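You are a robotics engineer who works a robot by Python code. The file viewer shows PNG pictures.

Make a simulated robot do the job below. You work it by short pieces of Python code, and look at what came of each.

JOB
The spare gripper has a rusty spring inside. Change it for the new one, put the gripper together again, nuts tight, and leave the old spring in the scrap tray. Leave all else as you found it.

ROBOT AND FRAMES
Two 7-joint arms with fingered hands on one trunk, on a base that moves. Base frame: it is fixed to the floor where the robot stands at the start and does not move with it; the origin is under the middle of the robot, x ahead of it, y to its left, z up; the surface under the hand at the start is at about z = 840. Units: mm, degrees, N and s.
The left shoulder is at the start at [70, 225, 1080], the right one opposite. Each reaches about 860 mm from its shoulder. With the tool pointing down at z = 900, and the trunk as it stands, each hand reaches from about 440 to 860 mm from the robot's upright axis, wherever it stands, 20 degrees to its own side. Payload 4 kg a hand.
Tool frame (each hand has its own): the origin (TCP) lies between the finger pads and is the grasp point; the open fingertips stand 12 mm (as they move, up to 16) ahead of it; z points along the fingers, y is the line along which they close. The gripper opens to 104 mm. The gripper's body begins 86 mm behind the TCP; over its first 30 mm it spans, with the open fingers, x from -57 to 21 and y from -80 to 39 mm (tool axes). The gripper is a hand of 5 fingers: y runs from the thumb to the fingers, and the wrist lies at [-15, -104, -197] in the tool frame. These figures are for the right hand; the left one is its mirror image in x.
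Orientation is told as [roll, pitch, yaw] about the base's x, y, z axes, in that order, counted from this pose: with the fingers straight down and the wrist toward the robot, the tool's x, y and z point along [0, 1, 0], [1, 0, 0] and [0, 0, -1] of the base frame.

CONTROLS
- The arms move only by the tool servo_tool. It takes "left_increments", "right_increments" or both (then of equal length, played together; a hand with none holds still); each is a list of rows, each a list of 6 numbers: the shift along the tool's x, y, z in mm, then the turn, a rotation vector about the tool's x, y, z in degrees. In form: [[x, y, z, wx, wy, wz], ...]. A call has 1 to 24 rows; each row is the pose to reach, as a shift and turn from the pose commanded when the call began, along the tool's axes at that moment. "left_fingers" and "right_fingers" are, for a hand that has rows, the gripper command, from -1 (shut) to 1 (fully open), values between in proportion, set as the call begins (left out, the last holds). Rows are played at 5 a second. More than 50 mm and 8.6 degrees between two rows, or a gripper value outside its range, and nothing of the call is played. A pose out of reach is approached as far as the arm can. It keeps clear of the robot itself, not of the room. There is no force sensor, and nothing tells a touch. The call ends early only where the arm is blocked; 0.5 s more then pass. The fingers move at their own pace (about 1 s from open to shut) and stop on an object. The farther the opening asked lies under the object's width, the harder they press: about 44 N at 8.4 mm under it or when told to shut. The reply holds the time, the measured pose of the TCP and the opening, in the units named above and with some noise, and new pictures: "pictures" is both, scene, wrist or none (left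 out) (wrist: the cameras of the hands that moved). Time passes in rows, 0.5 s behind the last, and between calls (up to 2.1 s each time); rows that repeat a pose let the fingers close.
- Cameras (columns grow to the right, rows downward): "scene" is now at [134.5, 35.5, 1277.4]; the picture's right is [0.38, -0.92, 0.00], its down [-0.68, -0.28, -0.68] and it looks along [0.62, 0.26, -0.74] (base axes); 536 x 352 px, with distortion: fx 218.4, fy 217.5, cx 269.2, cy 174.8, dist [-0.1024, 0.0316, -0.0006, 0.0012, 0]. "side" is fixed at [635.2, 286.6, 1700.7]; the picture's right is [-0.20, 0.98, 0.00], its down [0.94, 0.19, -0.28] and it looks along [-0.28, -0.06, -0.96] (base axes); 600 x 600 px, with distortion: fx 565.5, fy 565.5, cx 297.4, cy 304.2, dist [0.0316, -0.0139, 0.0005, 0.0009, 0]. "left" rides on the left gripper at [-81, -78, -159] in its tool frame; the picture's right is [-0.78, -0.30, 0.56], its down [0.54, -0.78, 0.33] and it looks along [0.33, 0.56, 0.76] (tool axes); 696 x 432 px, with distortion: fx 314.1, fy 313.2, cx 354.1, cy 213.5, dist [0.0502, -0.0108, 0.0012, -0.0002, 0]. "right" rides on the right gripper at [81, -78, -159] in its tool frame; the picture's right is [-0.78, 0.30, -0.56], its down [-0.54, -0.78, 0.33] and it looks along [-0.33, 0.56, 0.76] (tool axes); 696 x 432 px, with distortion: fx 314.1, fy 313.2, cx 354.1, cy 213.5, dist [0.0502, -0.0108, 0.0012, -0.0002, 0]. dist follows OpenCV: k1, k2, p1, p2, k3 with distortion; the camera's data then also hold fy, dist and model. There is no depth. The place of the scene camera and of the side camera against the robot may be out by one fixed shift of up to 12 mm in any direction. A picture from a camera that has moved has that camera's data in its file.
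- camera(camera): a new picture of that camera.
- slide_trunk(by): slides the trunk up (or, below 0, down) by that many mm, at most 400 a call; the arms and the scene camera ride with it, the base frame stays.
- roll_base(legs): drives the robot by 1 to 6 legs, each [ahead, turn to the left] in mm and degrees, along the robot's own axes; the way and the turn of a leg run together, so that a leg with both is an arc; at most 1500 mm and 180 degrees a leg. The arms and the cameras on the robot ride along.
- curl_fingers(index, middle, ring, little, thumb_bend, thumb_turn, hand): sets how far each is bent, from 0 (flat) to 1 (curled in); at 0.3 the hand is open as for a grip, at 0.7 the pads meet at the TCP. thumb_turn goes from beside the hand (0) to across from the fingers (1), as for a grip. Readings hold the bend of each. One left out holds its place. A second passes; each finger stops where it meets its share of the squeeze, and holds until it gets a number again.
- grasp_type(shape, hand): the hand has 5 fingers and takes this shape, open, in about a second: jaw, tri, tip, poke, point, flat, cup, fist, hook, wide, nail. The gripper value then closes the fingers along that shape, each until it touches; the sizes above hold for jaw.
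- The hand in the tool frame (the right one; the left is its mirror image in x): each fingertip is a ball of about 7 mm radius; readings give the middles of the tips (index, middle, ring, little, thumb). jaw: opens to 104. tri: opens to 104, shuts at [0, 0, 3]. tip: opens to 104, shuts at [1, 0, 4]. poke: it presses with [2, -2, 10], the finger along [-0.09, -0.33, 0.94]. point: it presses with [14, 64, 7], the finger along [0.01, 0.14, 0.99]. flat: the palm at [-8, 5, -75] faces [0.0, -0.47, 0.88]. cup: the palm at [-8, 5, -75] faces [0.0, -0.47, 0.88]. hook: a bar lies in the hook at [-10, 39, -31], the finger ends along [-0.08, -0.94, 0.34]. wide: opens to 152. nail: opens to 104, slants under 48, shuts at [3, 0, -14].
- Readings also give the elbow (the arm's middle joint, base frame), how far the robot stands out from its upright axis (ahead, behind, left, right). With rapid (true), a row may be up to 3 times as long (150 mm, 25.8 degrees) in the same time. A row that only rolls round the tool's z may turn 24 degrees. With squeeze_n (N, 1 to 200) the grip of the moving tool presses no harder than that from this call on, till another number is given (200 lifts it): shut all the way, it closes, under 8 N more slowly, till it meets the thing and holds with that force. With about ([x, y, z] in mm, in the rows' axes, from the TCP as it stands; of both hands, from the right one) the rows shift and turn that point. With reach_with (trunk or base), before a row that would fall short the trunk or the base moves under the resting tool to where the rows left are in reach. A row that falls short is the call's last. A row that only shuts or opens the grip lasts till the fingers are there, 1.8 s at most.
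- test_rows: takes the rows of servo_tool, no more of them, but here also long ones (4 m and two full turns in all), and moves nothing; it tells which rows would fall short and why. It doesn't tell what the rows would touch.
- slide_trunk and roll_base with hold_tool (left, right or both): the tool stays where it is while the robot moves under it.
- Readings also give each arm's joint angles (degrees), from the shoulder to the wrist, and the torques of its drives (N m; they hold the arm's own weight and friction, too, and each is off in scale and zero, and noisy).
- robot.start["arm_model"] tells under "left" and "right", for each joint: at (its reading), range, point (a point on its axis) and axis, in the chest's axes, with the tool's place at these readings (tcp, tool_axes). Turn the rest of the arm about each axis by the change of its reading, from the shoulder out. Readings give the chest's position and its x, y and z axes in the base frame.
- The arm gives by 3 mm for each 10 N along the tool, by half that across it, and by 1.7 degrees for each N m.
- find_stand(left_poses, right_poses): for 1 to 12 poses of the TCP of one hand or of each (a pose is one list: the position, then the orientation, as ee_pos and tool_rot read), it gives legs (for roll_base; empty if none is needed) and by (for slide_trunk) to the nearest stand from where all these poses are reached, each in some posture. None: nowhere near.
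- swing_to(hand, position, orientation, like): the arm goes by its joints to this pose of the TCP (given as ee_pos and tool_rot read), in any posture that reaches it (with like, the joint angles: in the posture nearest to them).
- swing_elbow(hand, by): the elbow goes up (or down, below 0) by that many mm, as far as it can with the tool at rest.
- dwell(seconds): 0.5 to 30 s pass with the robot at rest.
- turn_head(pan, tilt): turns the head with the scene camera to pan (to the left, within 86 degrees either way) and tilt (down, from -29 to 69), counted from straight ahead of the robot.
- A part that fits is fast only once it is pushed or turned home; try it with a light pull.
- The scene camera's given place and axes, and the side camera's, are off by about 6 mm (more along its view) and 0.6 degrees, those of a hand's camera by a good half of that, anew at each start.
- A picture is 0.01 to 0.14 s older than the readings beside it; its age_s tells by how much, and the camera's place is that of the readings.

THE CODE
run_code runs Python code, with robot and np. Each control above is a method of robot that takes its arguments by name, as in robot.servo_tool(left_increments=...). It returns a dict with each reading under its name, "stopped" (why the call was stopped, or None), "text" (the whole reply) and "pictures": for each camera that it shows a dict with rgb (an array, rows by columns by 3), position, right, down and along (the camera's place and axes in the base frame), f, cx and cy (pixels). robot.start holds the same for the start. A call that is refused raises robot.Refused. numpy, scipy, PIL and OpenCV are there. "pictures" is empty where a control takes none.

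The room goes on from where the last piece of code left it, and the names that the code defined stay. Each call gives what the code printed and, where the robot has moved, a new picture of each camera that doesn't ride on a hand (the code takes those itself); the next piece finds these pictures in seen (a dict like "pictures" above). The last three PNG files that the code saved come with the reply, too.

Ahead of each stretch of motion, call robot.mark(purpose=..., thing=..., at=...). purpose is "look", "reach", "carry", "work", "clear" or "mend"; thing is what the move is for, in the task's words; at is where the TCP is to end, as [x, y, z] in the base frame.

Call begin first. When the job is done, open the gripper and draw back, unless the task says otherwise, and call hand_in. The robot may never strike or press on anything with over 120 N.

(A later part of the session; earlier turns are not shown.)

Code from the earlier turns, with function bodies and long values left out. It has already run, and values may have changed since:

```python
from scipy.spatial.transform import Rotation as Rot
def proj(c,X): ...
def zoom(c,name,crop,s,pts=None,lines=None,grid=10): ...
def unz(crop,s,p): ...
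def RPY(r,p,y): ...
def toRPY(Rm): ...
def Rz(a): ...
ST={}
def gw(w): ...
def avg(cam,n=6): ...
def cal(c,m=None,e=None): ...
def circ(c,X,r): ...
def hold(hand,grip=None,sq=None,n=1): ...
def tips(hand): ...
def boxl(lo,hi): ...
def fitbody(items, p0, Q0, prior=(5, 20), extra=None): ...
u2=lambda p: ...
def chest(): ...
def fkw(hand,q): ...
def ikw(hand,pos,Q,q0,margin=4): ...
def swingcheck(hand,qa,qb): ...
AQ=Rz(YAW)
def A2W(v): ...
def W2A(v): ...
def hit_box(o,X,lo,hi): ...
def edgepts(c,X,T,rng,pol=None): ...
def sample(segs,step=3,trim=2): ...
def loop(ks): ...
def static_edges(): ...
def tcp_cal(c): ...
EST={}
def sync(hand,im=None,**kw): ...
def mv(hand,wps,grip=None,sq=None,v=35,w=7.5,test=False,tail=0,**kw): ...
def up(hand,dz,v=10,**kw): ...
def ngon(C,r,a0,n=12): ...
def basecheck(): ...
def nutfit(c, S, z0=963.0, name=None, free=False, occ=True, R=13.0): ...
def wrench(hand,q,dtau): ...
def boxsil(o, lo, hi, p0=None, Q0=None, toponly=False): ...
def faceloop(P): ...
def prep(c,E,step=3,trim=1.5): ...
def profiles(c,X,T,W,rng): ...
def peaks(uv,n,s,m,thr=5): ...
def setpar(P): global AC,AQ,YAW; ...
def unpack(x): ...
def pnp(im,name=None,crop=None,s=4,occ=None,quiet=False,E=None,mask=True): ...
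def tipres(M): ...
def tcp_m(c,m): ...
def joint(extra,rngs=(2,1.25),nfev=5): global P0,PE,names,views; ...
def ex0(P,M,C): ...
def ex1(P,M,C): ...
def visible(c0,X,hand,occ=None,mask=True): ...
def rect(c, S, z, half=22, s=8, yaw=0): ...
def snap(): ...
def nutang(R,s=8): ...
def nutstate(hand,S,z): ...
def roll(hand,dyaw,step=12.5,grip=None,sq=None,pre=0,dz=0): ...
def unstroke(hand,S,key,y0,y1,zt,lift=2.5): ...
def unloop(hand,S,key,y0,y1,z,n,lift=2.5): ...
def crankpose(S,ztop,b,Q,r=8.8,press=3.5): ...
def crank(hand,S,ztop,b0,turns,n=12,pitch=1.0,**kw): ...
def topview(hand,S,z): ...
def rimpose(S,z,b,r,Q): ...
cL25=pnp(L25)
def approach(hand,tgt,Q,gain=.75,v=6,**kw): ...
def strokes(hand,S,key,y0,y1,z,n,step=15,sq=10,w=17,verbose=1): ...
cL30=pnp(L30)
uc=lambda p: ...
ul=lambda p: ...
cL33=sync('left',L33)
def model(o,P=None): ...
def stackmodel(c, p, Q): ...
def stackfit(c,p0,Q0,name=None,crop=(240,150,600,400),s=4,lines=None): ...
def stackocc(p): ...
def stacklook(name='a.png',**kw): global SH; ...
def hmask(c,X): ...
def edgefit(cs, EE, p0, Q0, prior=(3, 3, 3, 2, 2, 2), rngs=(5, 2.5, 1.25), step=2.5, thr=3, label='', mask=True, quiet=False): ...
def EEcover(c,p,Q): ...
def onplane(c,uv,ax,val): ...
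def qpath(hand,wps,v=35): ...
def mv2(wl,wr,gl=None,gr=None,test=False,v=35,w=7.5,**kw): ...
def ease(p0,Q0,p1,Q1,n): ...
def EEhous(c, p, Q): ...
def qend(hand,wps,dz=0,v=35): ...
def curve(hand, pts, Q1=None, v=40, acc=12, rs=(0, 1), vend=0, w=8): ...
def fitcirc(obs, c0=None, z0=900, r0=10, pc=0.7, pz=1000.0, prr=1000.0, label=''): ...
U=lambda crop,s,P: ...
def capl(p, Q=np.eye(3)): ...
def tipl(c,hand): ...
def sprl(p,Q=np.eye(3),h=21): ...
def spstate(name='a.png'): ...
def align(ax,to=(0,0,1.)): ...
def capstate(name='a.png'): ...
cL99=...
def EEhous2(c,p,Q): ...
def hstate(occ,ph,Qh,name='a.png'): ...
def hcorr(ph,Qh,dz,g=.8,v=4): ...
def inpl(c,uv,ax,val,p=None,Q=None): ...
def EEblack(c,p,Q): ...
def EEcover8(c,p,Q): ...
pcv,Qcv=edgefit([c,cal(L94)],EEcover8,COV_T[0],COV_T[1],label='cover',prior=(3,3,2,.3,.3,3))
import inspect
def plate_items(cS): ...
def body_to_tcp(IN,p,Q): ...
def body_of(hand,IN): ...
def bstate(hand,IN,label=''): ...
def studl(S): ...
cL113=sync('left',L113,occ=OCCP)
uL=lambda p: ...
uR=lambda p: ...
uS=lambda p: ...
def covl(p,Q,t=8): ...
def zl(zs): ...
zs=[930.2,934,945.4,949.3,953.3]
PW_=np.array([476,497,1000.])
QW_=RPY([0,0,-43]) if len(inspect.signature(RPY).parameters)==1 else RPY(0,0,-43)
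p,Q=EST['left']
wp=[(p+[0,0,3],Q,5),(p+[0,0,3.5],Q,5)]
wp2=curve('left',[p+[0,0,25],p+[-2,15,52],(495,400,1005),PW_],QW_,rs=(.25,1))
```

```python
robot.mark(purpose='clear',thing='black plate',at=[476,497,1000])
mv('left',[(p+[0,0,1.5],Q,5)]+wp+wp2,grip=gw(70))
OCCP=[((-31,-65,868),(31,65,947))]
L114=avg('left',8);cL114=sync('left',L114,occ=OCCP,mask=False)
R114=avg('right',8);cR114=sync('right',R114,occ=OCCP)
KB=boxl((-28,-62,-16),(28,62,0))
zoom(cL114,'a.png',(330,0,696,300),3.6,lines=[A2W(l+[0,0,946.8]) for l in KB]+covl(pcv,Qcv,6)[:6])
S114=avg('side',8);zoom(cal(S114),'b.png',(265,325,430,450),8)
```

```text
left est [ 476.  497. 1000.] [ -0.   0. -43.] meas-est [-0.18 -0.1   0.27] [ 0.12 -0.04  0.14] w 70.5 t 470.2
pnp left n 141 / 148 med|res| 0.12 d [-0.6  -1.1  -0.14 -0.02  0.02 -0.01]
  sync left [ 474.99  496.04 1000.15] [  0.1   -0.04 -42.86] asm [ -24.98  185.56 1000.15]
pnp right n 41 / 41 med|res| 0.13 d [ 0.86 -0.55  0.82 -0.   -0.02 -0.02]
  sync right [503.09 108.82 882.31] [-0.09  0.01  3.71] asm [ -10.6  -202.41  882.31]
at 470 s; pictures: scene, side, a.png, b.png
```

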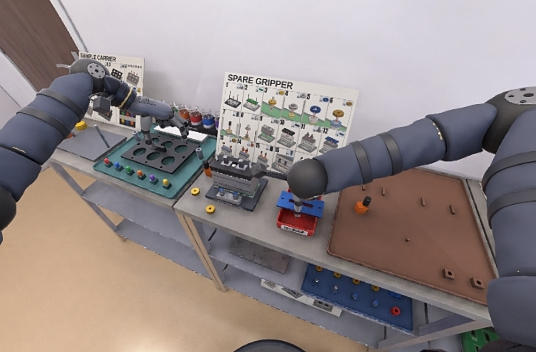

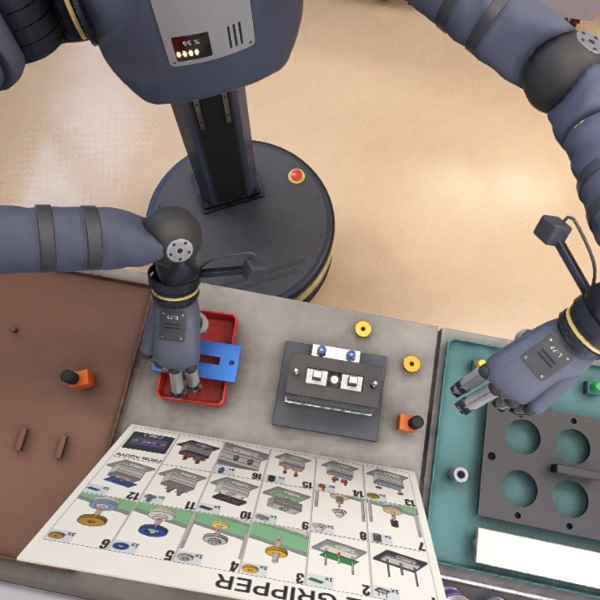

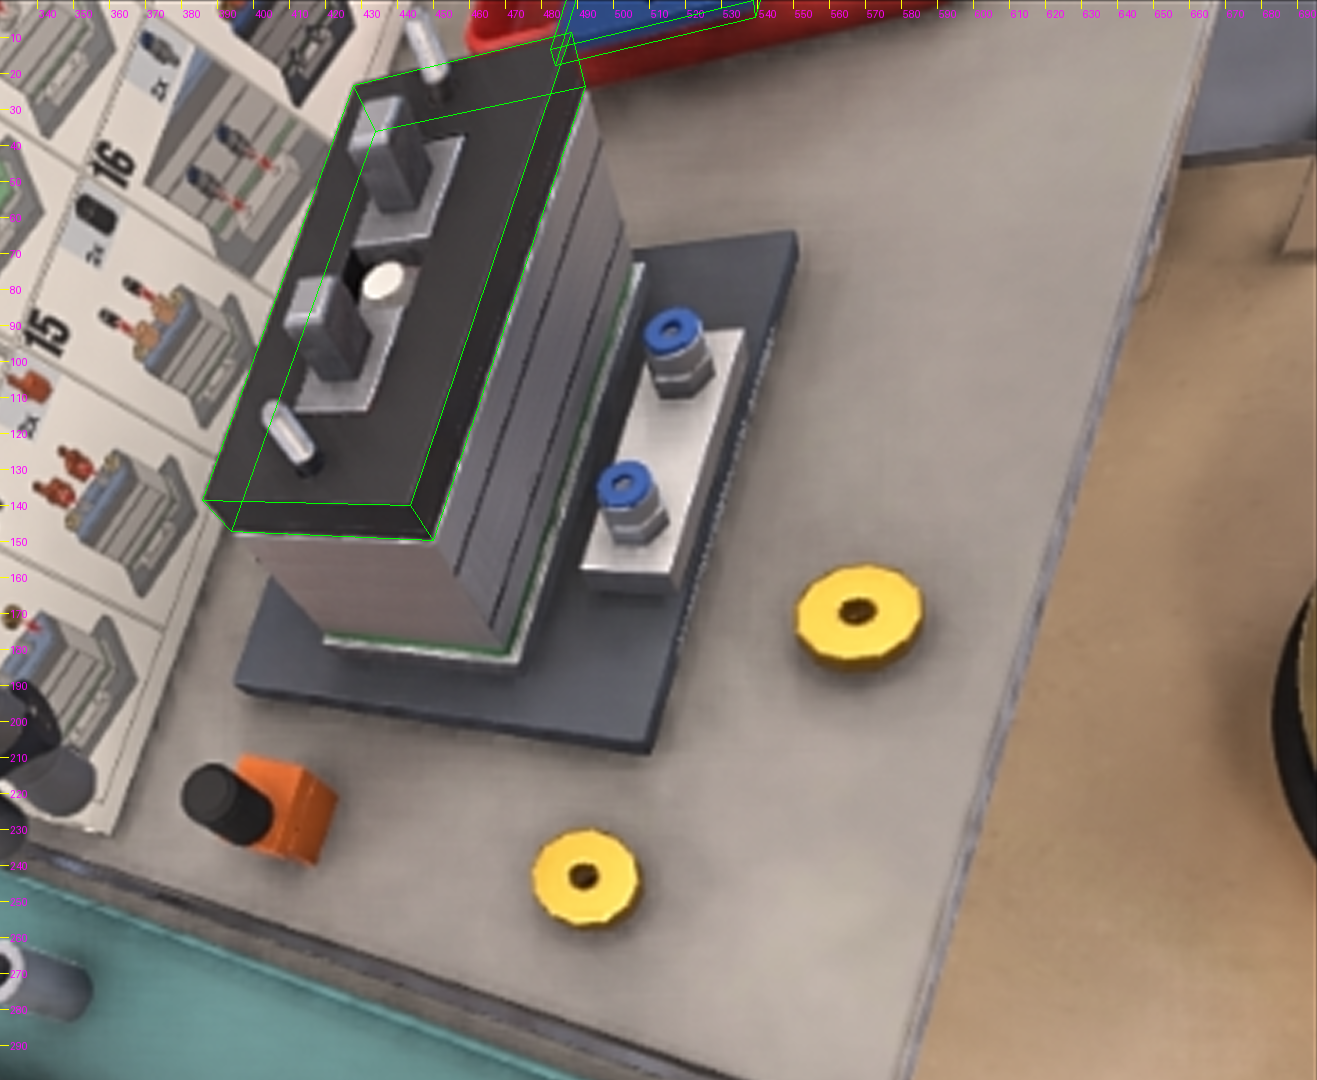

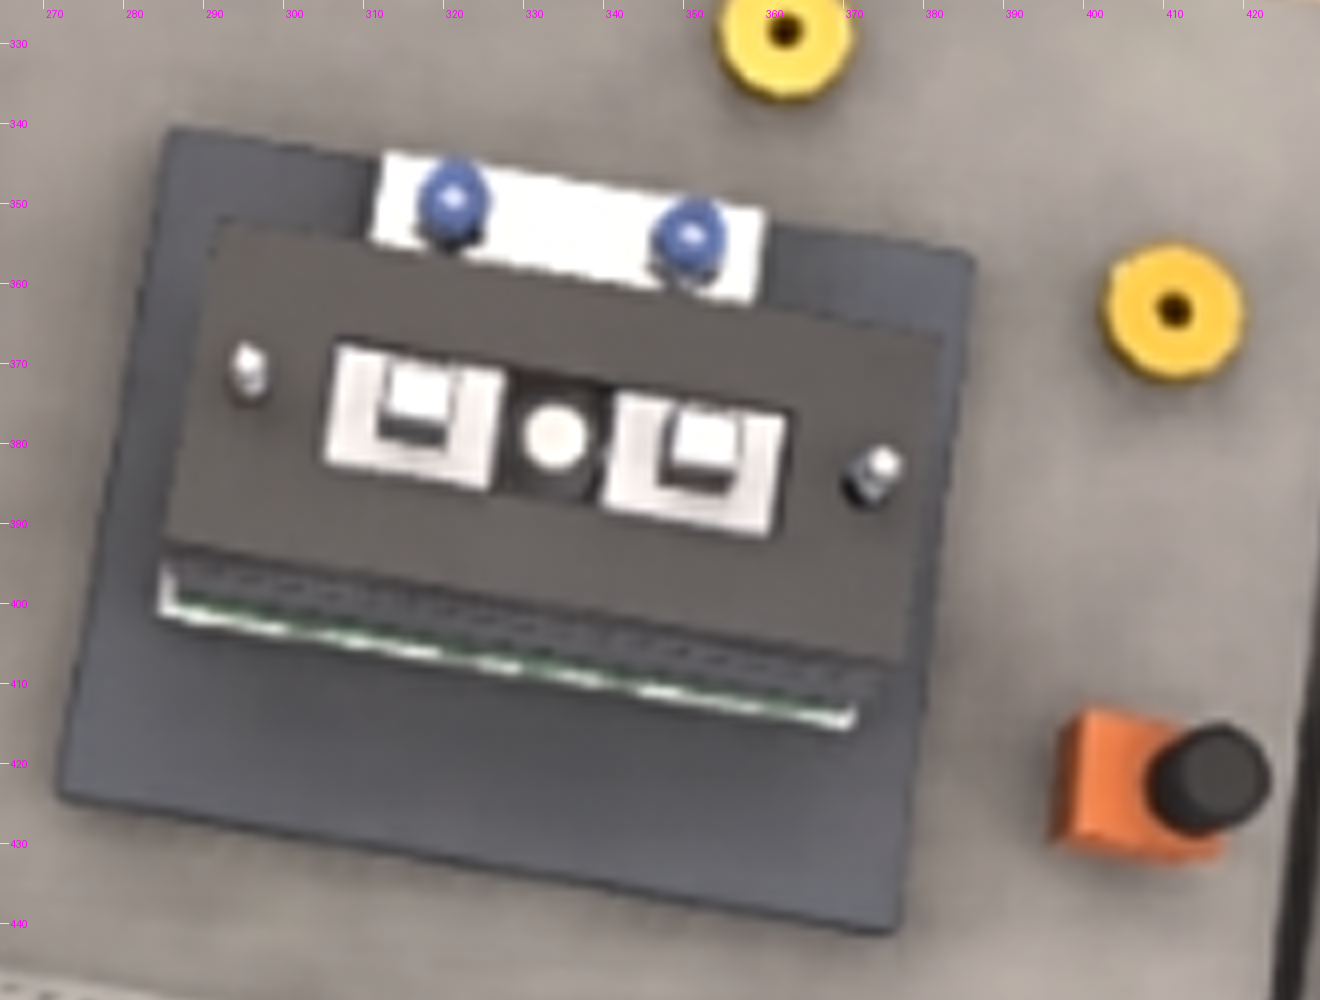

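```python
cS114=pnp(S114,occ=OCCP,mask=False)
def pegl(y,x=0,zt=969.5): return [A2W(l+[x,y,0]) for l in boxl((-5,-6,946.8),(5,6,zt))]
zoom(cL114,'a.png',(395,15,470,125),11,lines=pegl(23.5)+pegl(-23.5));zoom(cS114,'b.png',(300,360,370,400),19,lines=pegl(23.5)[1:2]+pegl(-23.5)[1:2]);zoom(cL113,'c.png',(310,220,420,320),11,lines=pegl(23.5)+pegl(-23.5))
```

```text
pnp side n 146 / 169 med|res| 0.12 d [-0.07 -0.02 -0.39 -0.    0.   -0.  ]
at 470 s; pictures: a.png, b.png, c.png
```

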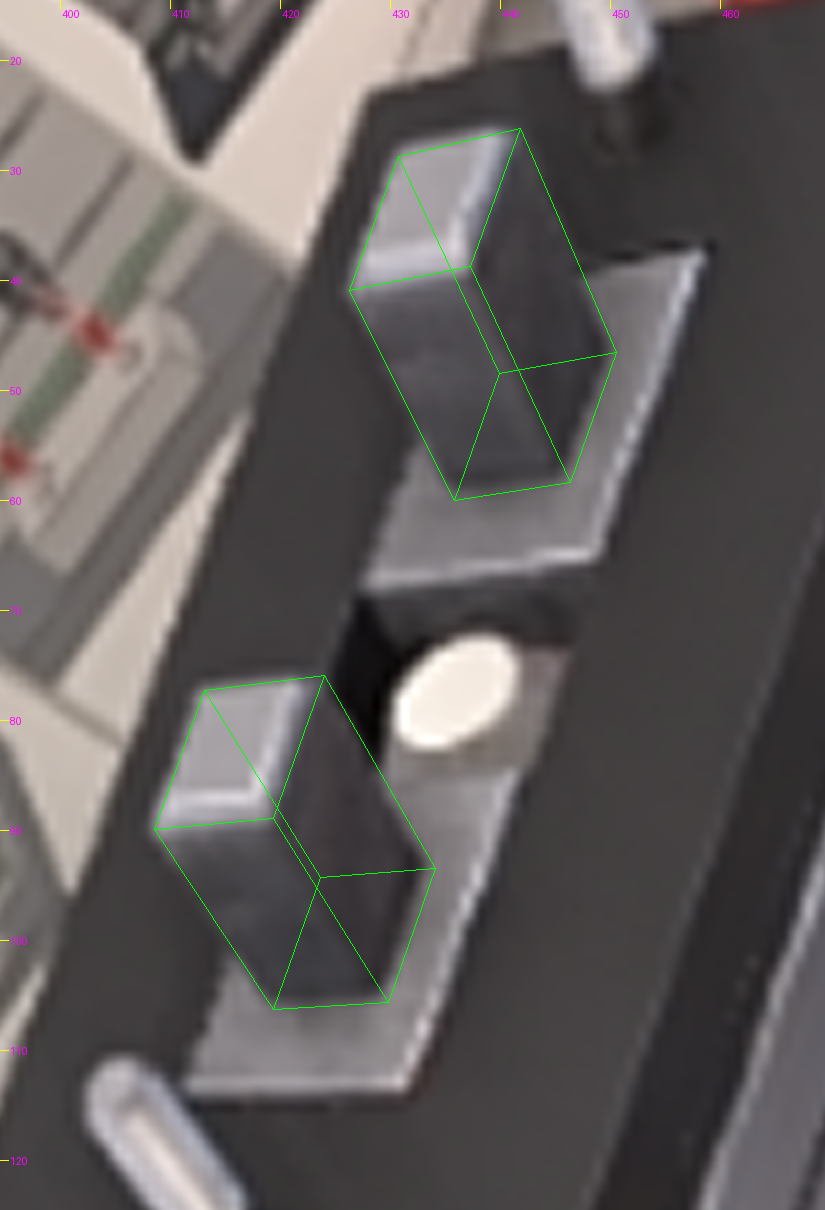

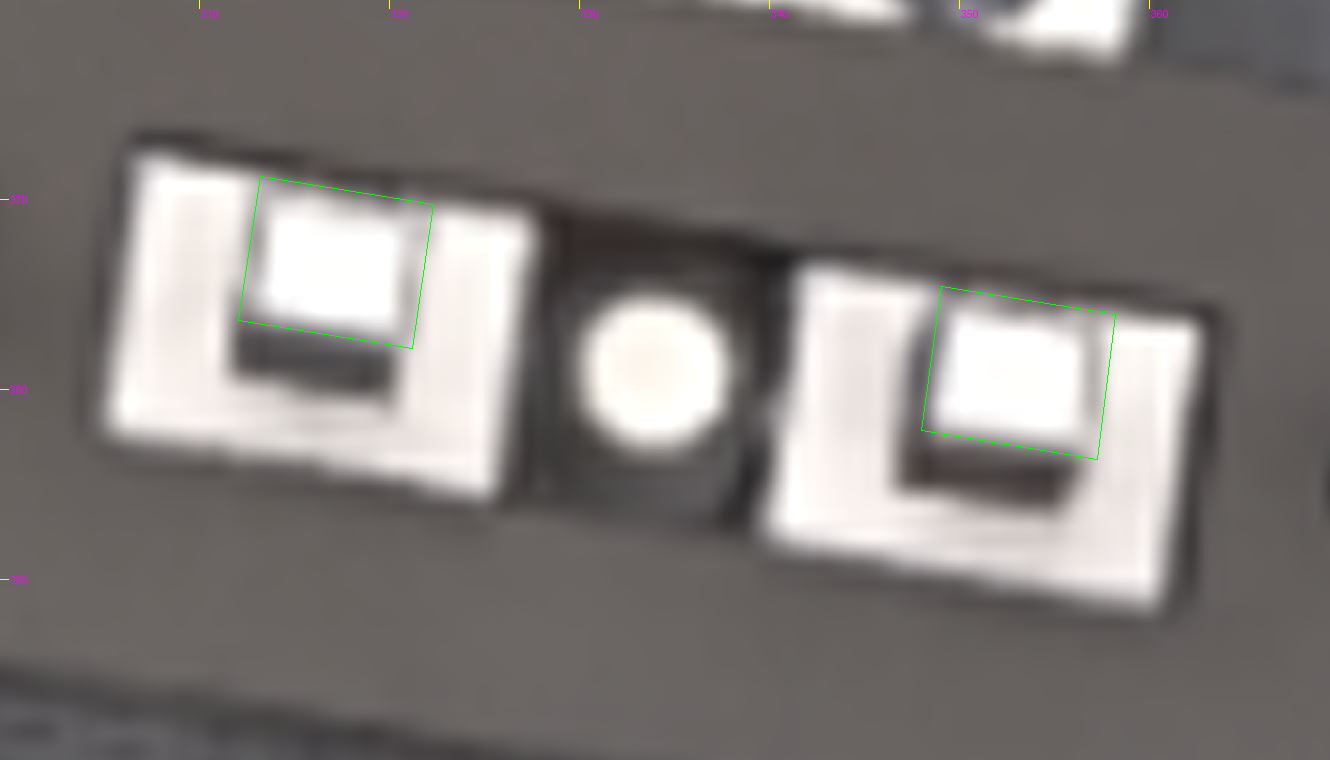

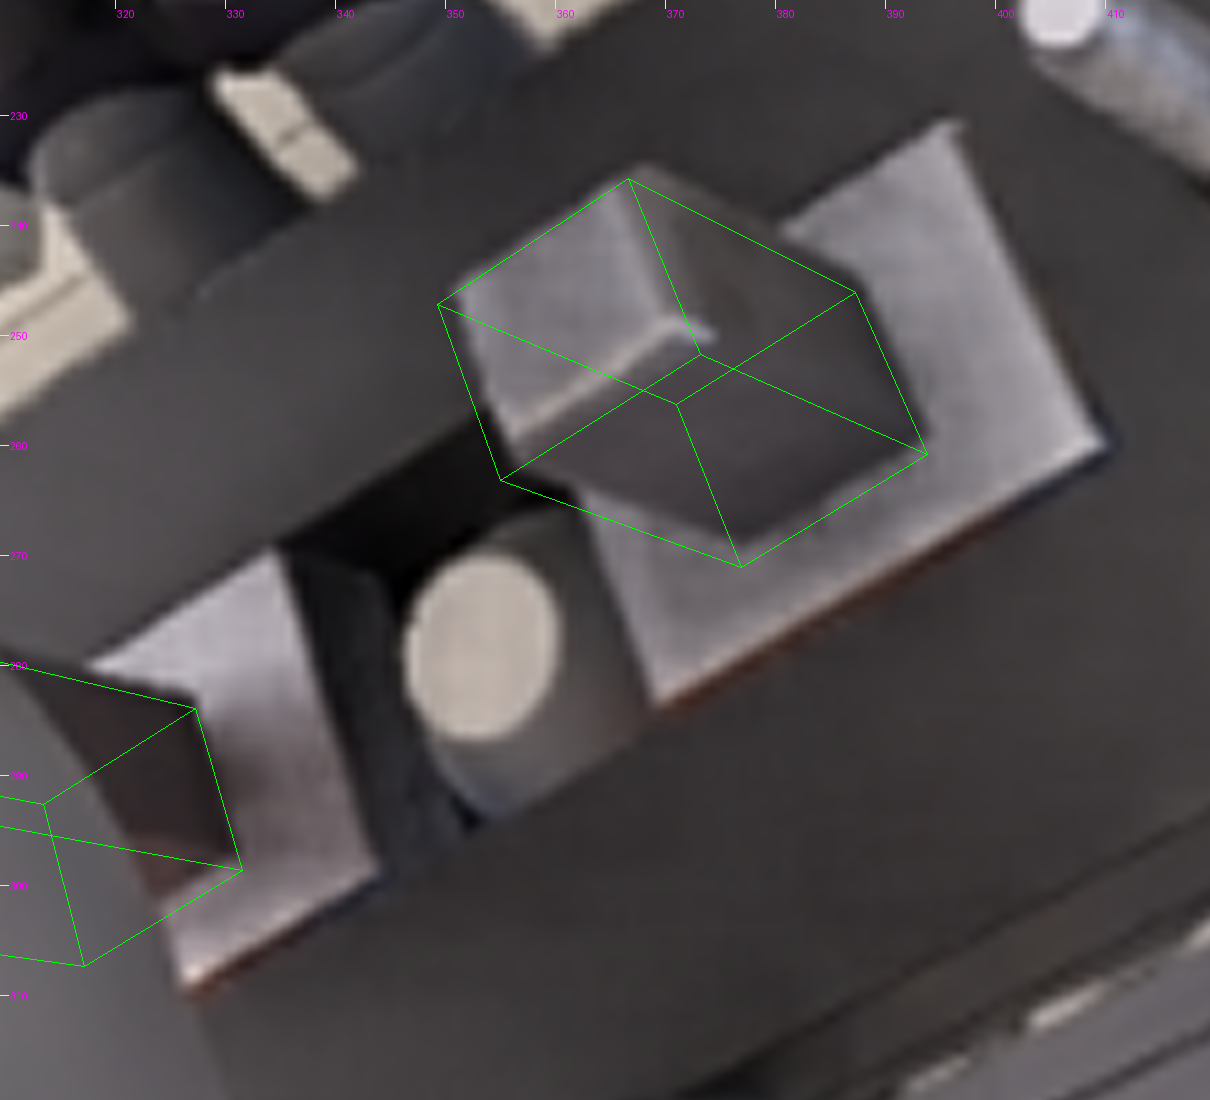

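```python
print(pcv,Rot.from_matrix(Qcv).as_euler('xyz',degrees=True))
zoom(cL114,'a.png',(470,-2,560,35),16);zoom(cL114,'b.png',(470,-2,560,35),16,lines=covl(pcv,Qcv,6)[:6])
C114=avg('scene',10);zoom(cal(C114),'c.png',(270,180,335,235),18,lines=covl(pcv,Qcv,6)[:6])
```

```text
[503.23 108.11 873.29] [-0.08 -0.6   3.37]
at 470 s; pictures: a.png, b.png, c.png
```

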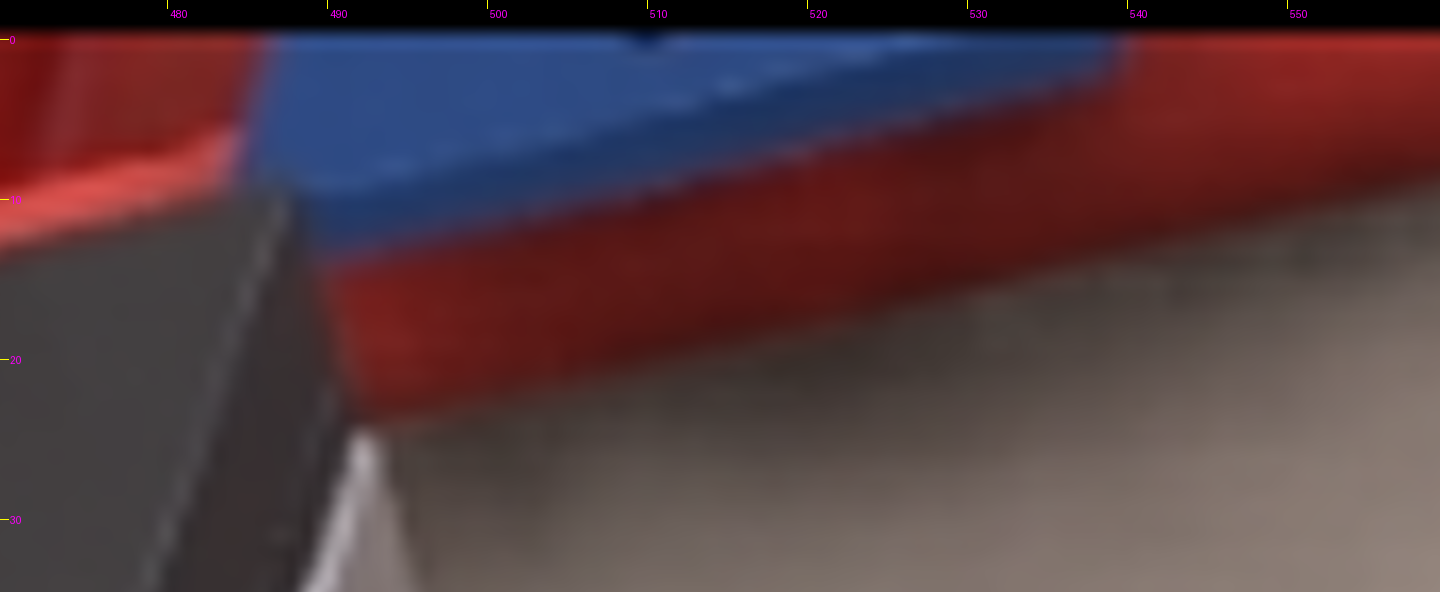

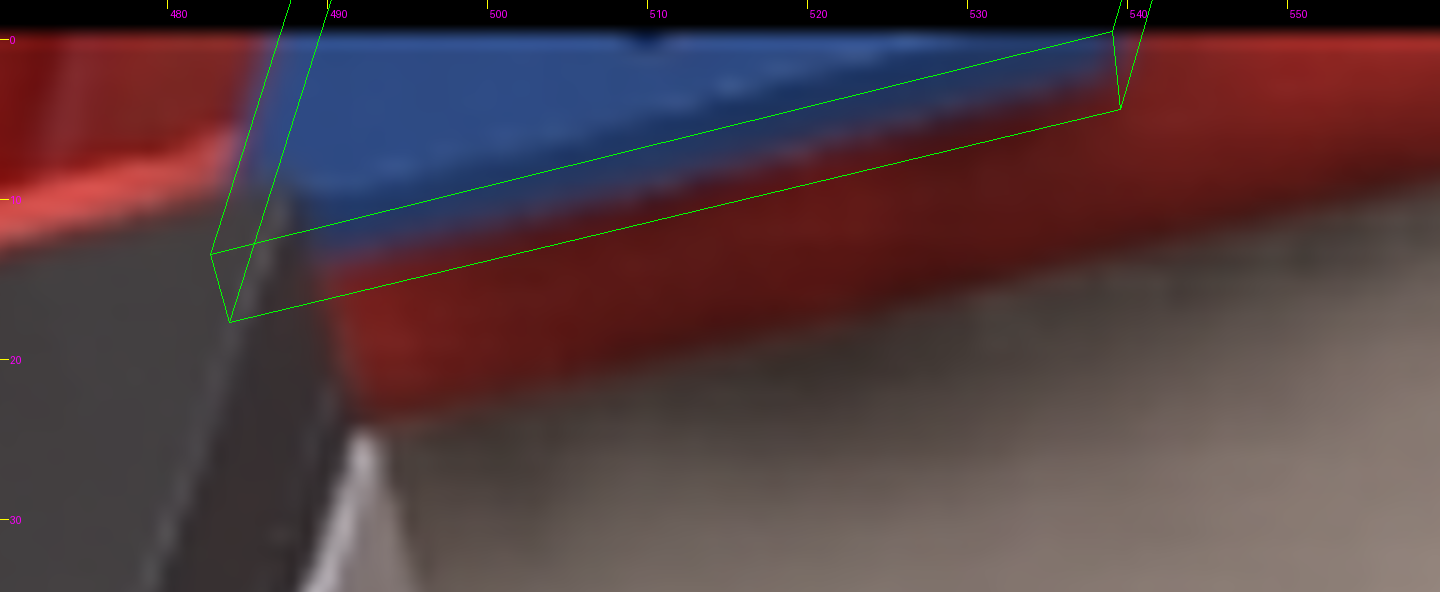

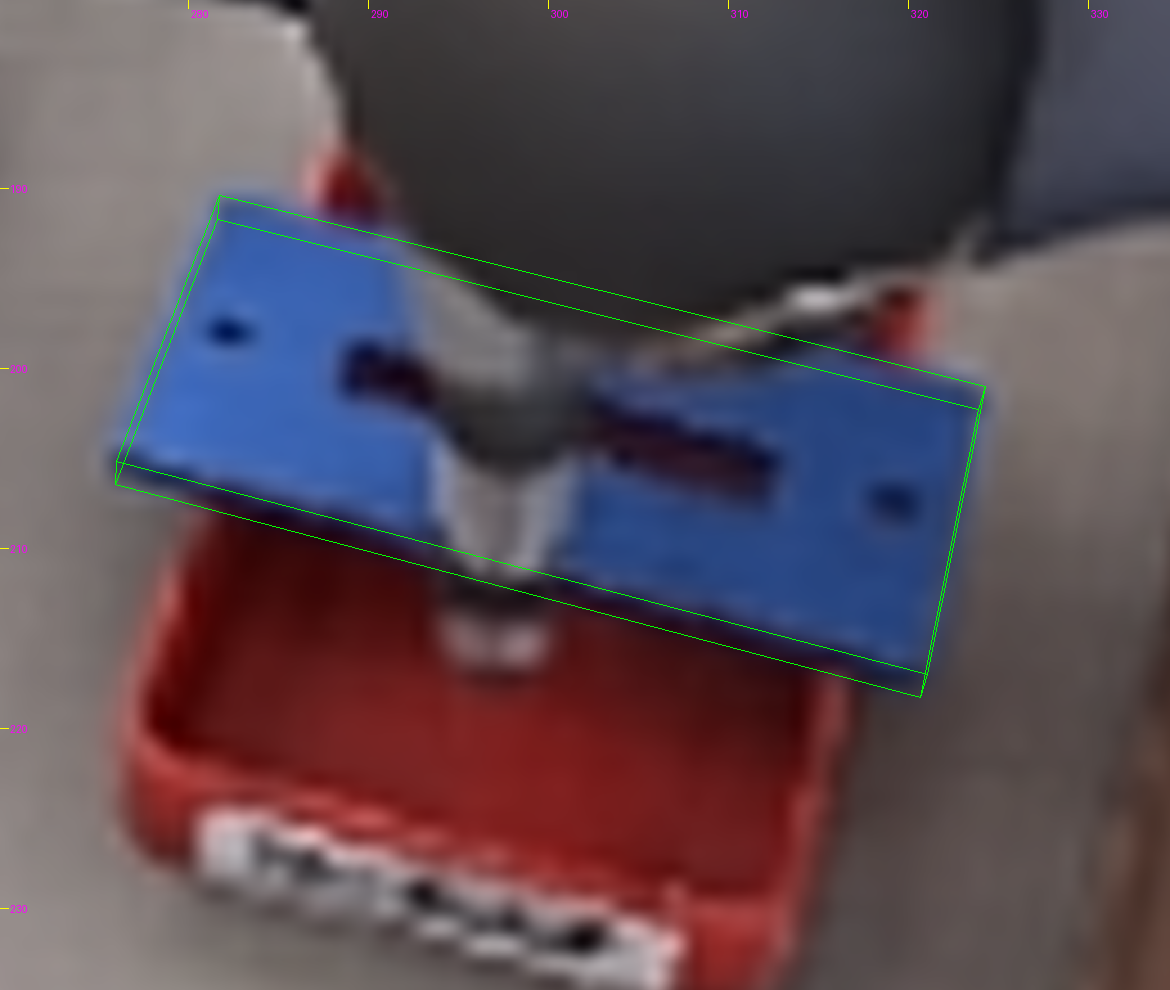

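```python
pcv=np.array([501.8,108.4,876.9]);Qcv=Rz(2.95) if Rz(2.95).shape==(3,3) else None
robot.mark(purpose='reach',thing='blue cover',at=[502,108.4,877.7])
mv('right',[((502.1,108.3,877.7),RPY(0,0,3.0),2.5)],grip=gw(64))
R115=avg('right',6);cR115=sync('right',R115,occ=OCCP);tips('right')
pt,Qt=EST['right'];tp=[pt+Qt@np.array(t) for t in ST['right_fingertips']]
print([np.round((x-pcv)@Qcv,1) for x in tp])
zoom(cR115,'a.png',(220,160,430,380),5,lines=covl(pcv,Qcv,6)[:6]+[circ(cR115,tp[i],7) for i in(0,1,4)])
```

```text
right est [502.1 108.3 877.7] [0. 0. 3.] meas-est [ 0.59  0.21 -1.  ] [-0.08  0.08 -0.39] w 62.3 t 471.1
pnp right n 39 / 39 med|res| 0.14 d [ 0.15 -0.15  1.18  0.   -0.02 -0.01]
  sync right [502.68 107.56 877.8 ] [-0.08  0.06  2.6 ] asm [ -11.05 -203.66  877.8 ]
tips [[8.2, 37.3, 4.1], [-8.5, 37.9, 3.5], [-24.8, -7.4, -56.1], [-36.5, -8.4, -61.8], [0.2, -38.6, 2.9]] w 62.3 tq [13.22, -2.63, 5.18, -1.63, -0.72, 0.45, 0.44]
[array([38.2,  7.1, -3.3]), array([38.7, -9.6, -2.6]), array([ -6.7, -25.6,  57. ]), array([ -7.7, -37.3,  62.8]), array([-37.8,  -0.5,  -2. ])]
at 471 s; pictures: scene, side, a.png
```

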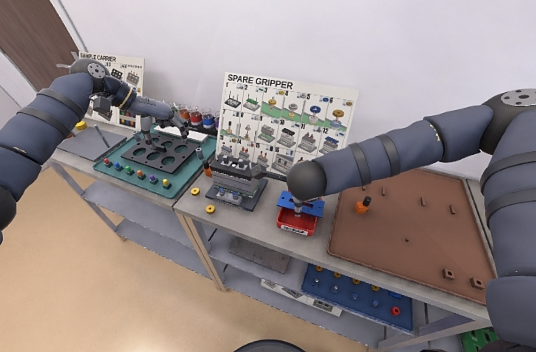

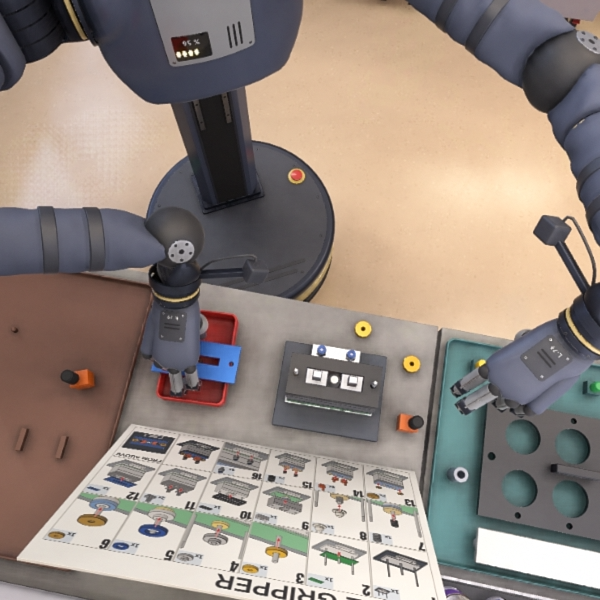

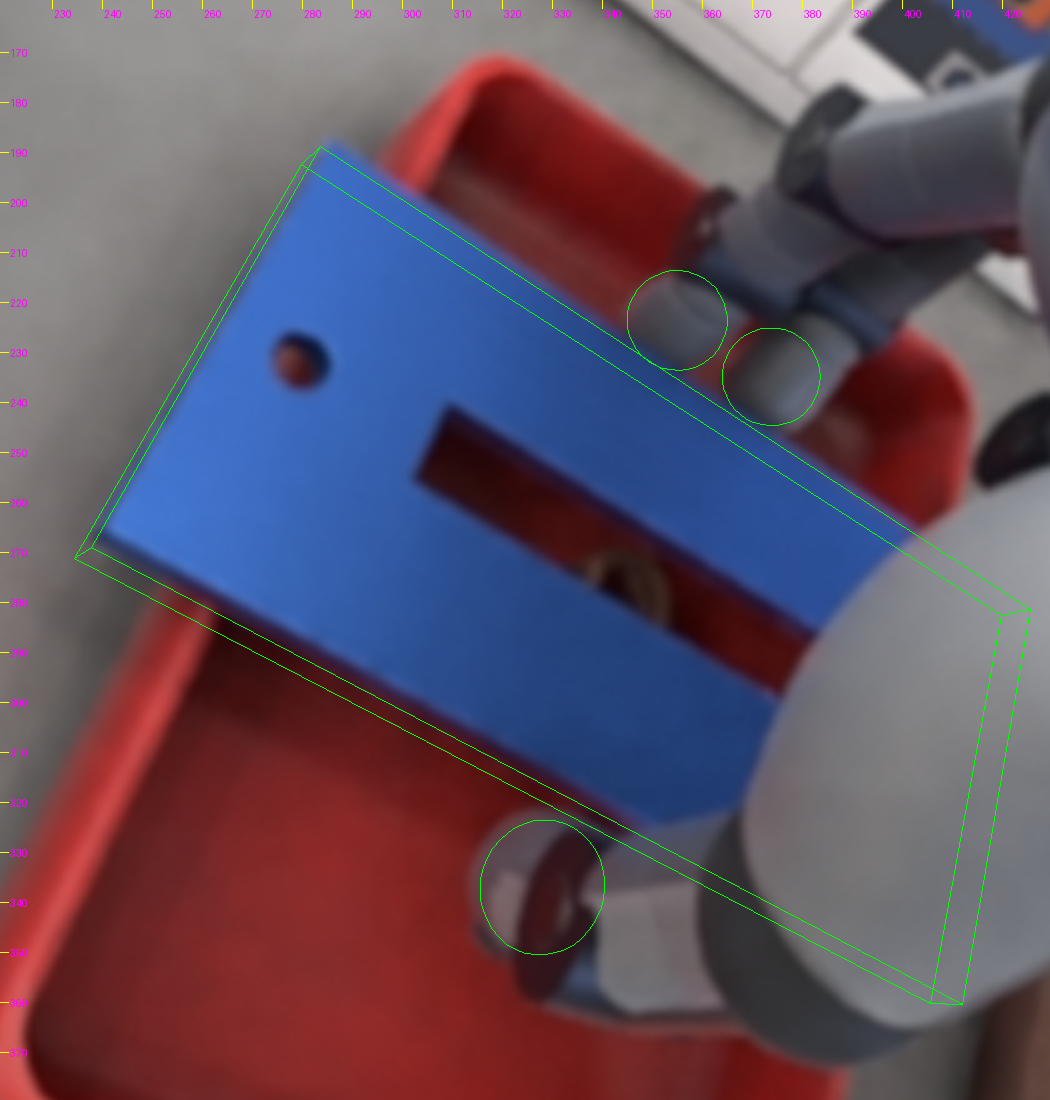

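```python
hold('right',gw(45),11,n=1);tips('right')
R116=avg('right',6);cR116=sync('right',R116,occ=OCCP)
robot.mark(purpose='carry',thing='blue cover',at=[506.5,311.5,954])
up('right',14,v=5);tips('right')
R117=avg('right',8);cR117=sync('right',R117,occ=OCCP)
pt,Qt=EST['right'];tp=[pt+Qt@np.array(t) for t in ST['right_fingertips']]
zoom(cR116,'a.png',(220,160,430,380),4);zoom(cR117,'b.png',(220,160,430,380),6)
```

```text
tips [[9.3, 31.5, 4.4], [-9.4, 33.2, 2.7], [-24.8, -7.4, -56.1], [-36.5, -8.4, -61.8], [0.2, -35.0, 3.2]] w 53.0 tq [13.27, -1.96, 4.81, -1.74, -0.86, 0.45, 0.52]
pnp right n 39 / 39 med|res| 0.18 d [ 0.03 -0.09  1.31  0.   -0.02 -0.01]
  sync right [502.53 107.64 878.01] [-0.08  0.07  2.62] asm [ -11.19 -203.57  878.01]
right est [502.53 107.64 892.01] [-0.08  0.07  2.62] meas-est [ 1.05  1.65 -1.49] [-0.03 -0.    0.04] w 50.1 t 473.1
tips [[9.3, 31.5, 4.4], [-7.9, 31.9, 4.2], [-25.2, -6.2, -64.2], [-36.1, -7.4, -68.7], [0.4, -33.5, 2.9]] w 50.1 tq [13.24, -2.16, 5.5, -1.81, -0.85, 0.43, 0.48]
pnp right n 40 / 40 med|res| 0.11 d [-0.01 -0.95  0.29 -0.01 -0.   -0.02]
  sync right [503.25 107.69 891.16] [-0.12  0.07  2.64] asm [ -10.47 -203.55  891.16]
at 473 s; pictures: scene, side, a.png, b.png
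```

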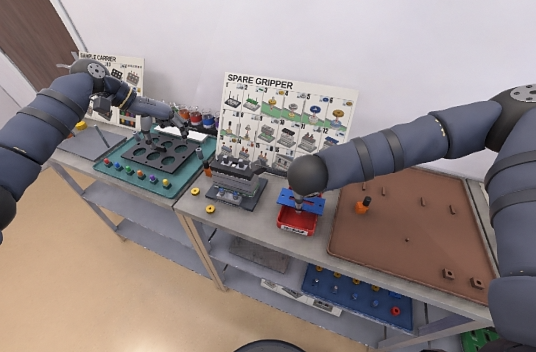

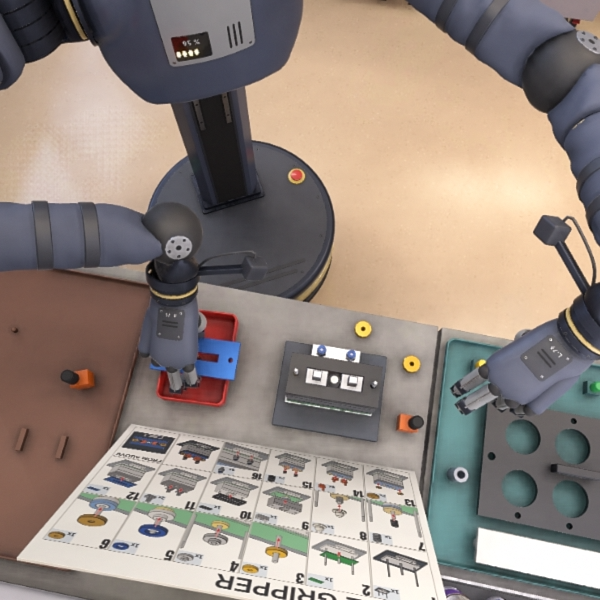

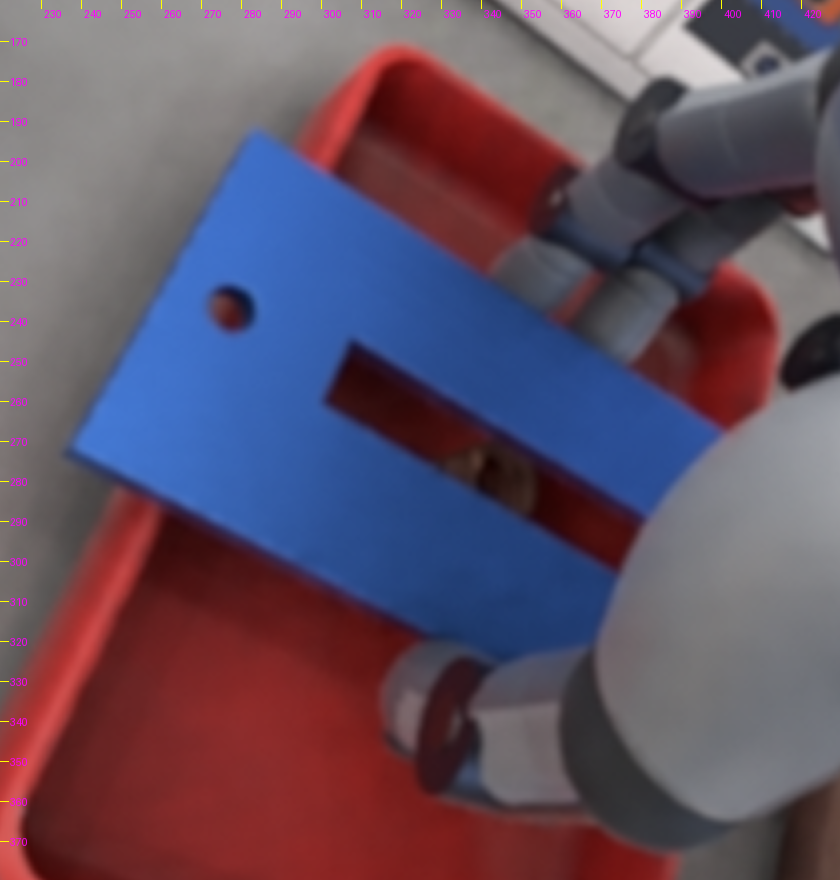

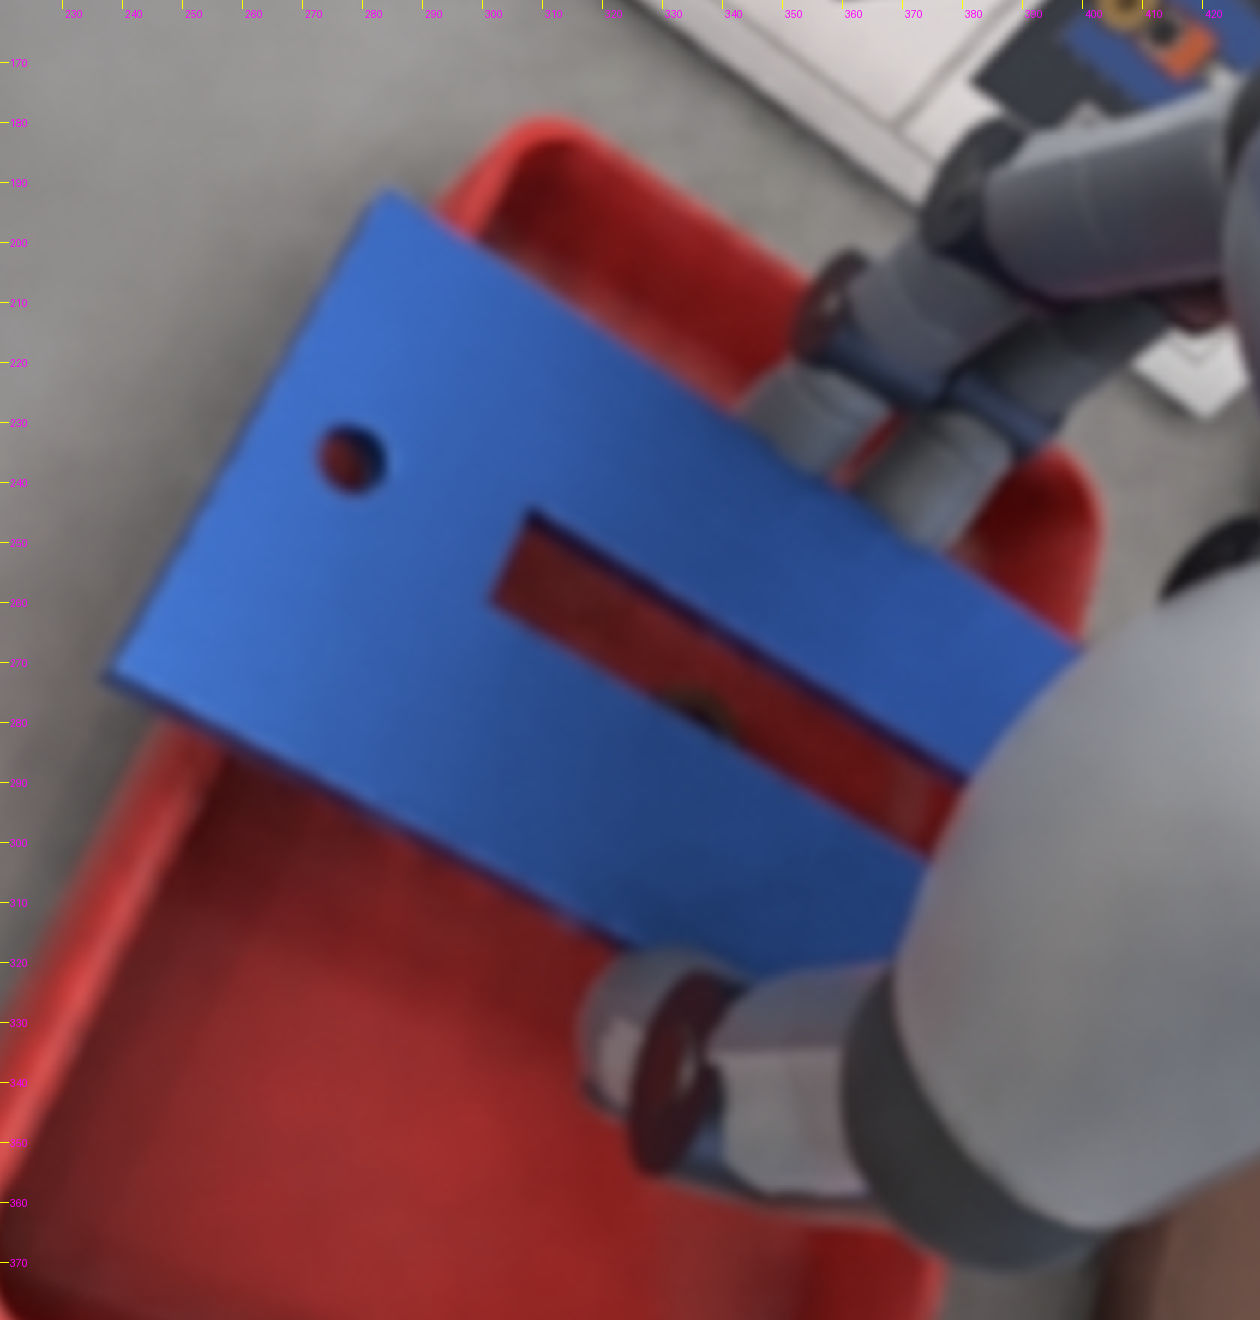

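```python
uR=lambda p:unz((220,160,430,380),6,p)
pt,Qt=EST['right']
itR=lambda c:[(c,'p',(28,62,0),uR((388,186)),.5),(c,'p',(-28,62,0),uR((112,668)),.5),(c,'p',(0,52,0),uR((352,459)),.3),(c,'l',[(28,62,0),(28,-62,0)],uR((1085,648)),.3),(c,'l',[(-28,62,0),(-28,-62,0)],uR((600,922)),.6)]
pc_,Qc_=fitbody(itR(cR117),pt+[-.5,.5,-1],Rz(2.9),prior=(1.5,1));print(pc_-pt,Rot.from_matrix(Qc_).as_euler('xyz',degrees=True))
CVin=(Qt.T@(pc_-pt),Qt.T@Qc_)
p1,Q1=body_to_tcp(CVin,A2W((.3,0,984)),AQ);print(p1,toRPY(Q1))
wp=curve('right',[(503,118,935),(504,160,984),(505.5,240,995),p1+[0,-12,6],p1],Q1,v=32,acc=10)
print(np.array([w[0] for w in wp]).round())
if mv('right',wp,test=True): print(qend('right',wp))
```

```text
res [-0.7  0.2 -0.2 -0.4  0.6 -0.1  0.3 -0.8] sd [0.5  0.21 1.01 0.56 0.72 0.29]
[-1.45  0.04 -2.27] [0.43 0.13 2.84]
[508.26 311.44 986.28] [-0.55 -0.07  1.83]
[[503. 109. 900.]
 [503. 112. 918.]
 [503. 122. 944.]
 [503. 138. 968.]
 [504. 162. 985.]
 [505. 191. 991.]
 [505. 220. 994.]
 [506. 249. 995.]
 [507. 275. 994.]
 [508. 294. 993.]
 [508. 306. 990.]
 [508. 311. 986.]]
12 every row is in reach
right fingertips at the last pose, as now bent (base frame): [[538.0, 322.0, 982.0], [539.0, 305.0, 982.0], [501.0, 287.0, 1050.0], [500.0, 276.0, 1055.0], [472.0, 311.0, 983.0]]
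(array([ 108.,    4., -107.,   81., -106.,   87.,  -75.]), array([0.]))
at 473 s; pictures: scene, side
```

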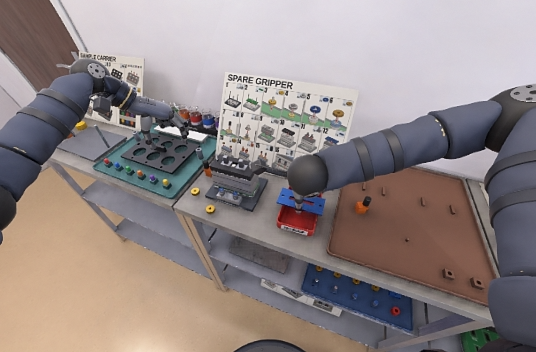

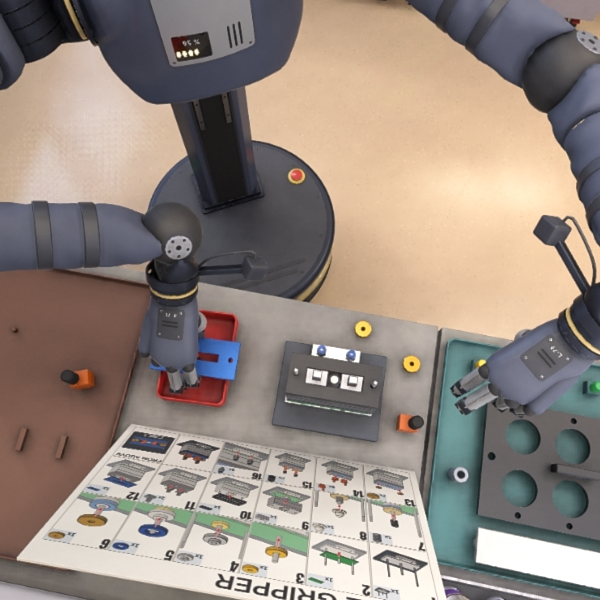

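```python
mv('right',wp)
OCCC=OCCP+[((-30,-64,972),(30,64,990))]
R118=avg('right',8);cR118=sync('right',R118,occ=OCCC);pc_,Qc_=bstate('right',CVin)
L118=avg('left',8);cL118=pnp(L118,occ=OCCC,mask=False)
S118=avg('side',8)
zoom(cR118,'a.png',(220,160,430,380),6,lines=covl(pc_,Qc_,6));zoom(cL118,'b.png',(360,-2,500,150),8,lines=covl(pc_,Qc_,6));zoom(cal(S118),'c.png',(275,335,395,415),11,lines=covl(pc_,Qc_,6))
```

```text
right est [508.26 311.44 986.28] [-0.55 -0.07  1.83] meas-est [-3.38  1.3  -0.58] [ 0.15 -0.32  0.37] w 44.0 t 476.0
pnp right n 79 / 80 med|res| 0.15 d [-0.08 -0.39 -0.34 -0.   -0.   -0.01]
  sync right [504.97 311.39 986.55] [-0.4  -0.39  2.19] asm [ -1.55  -0.04 986.55]
 asm [ -2.97   0.06 984.26] rot [ 0.15 -0.33  0.37]
pnp left n 141 / 148 med|res| 0.15 d [-0.67 -1.16 -0.04 -0.02  0.02 -0.  ]
at 476 s; pictures: scene, side, a.png, b.png, c.png
```

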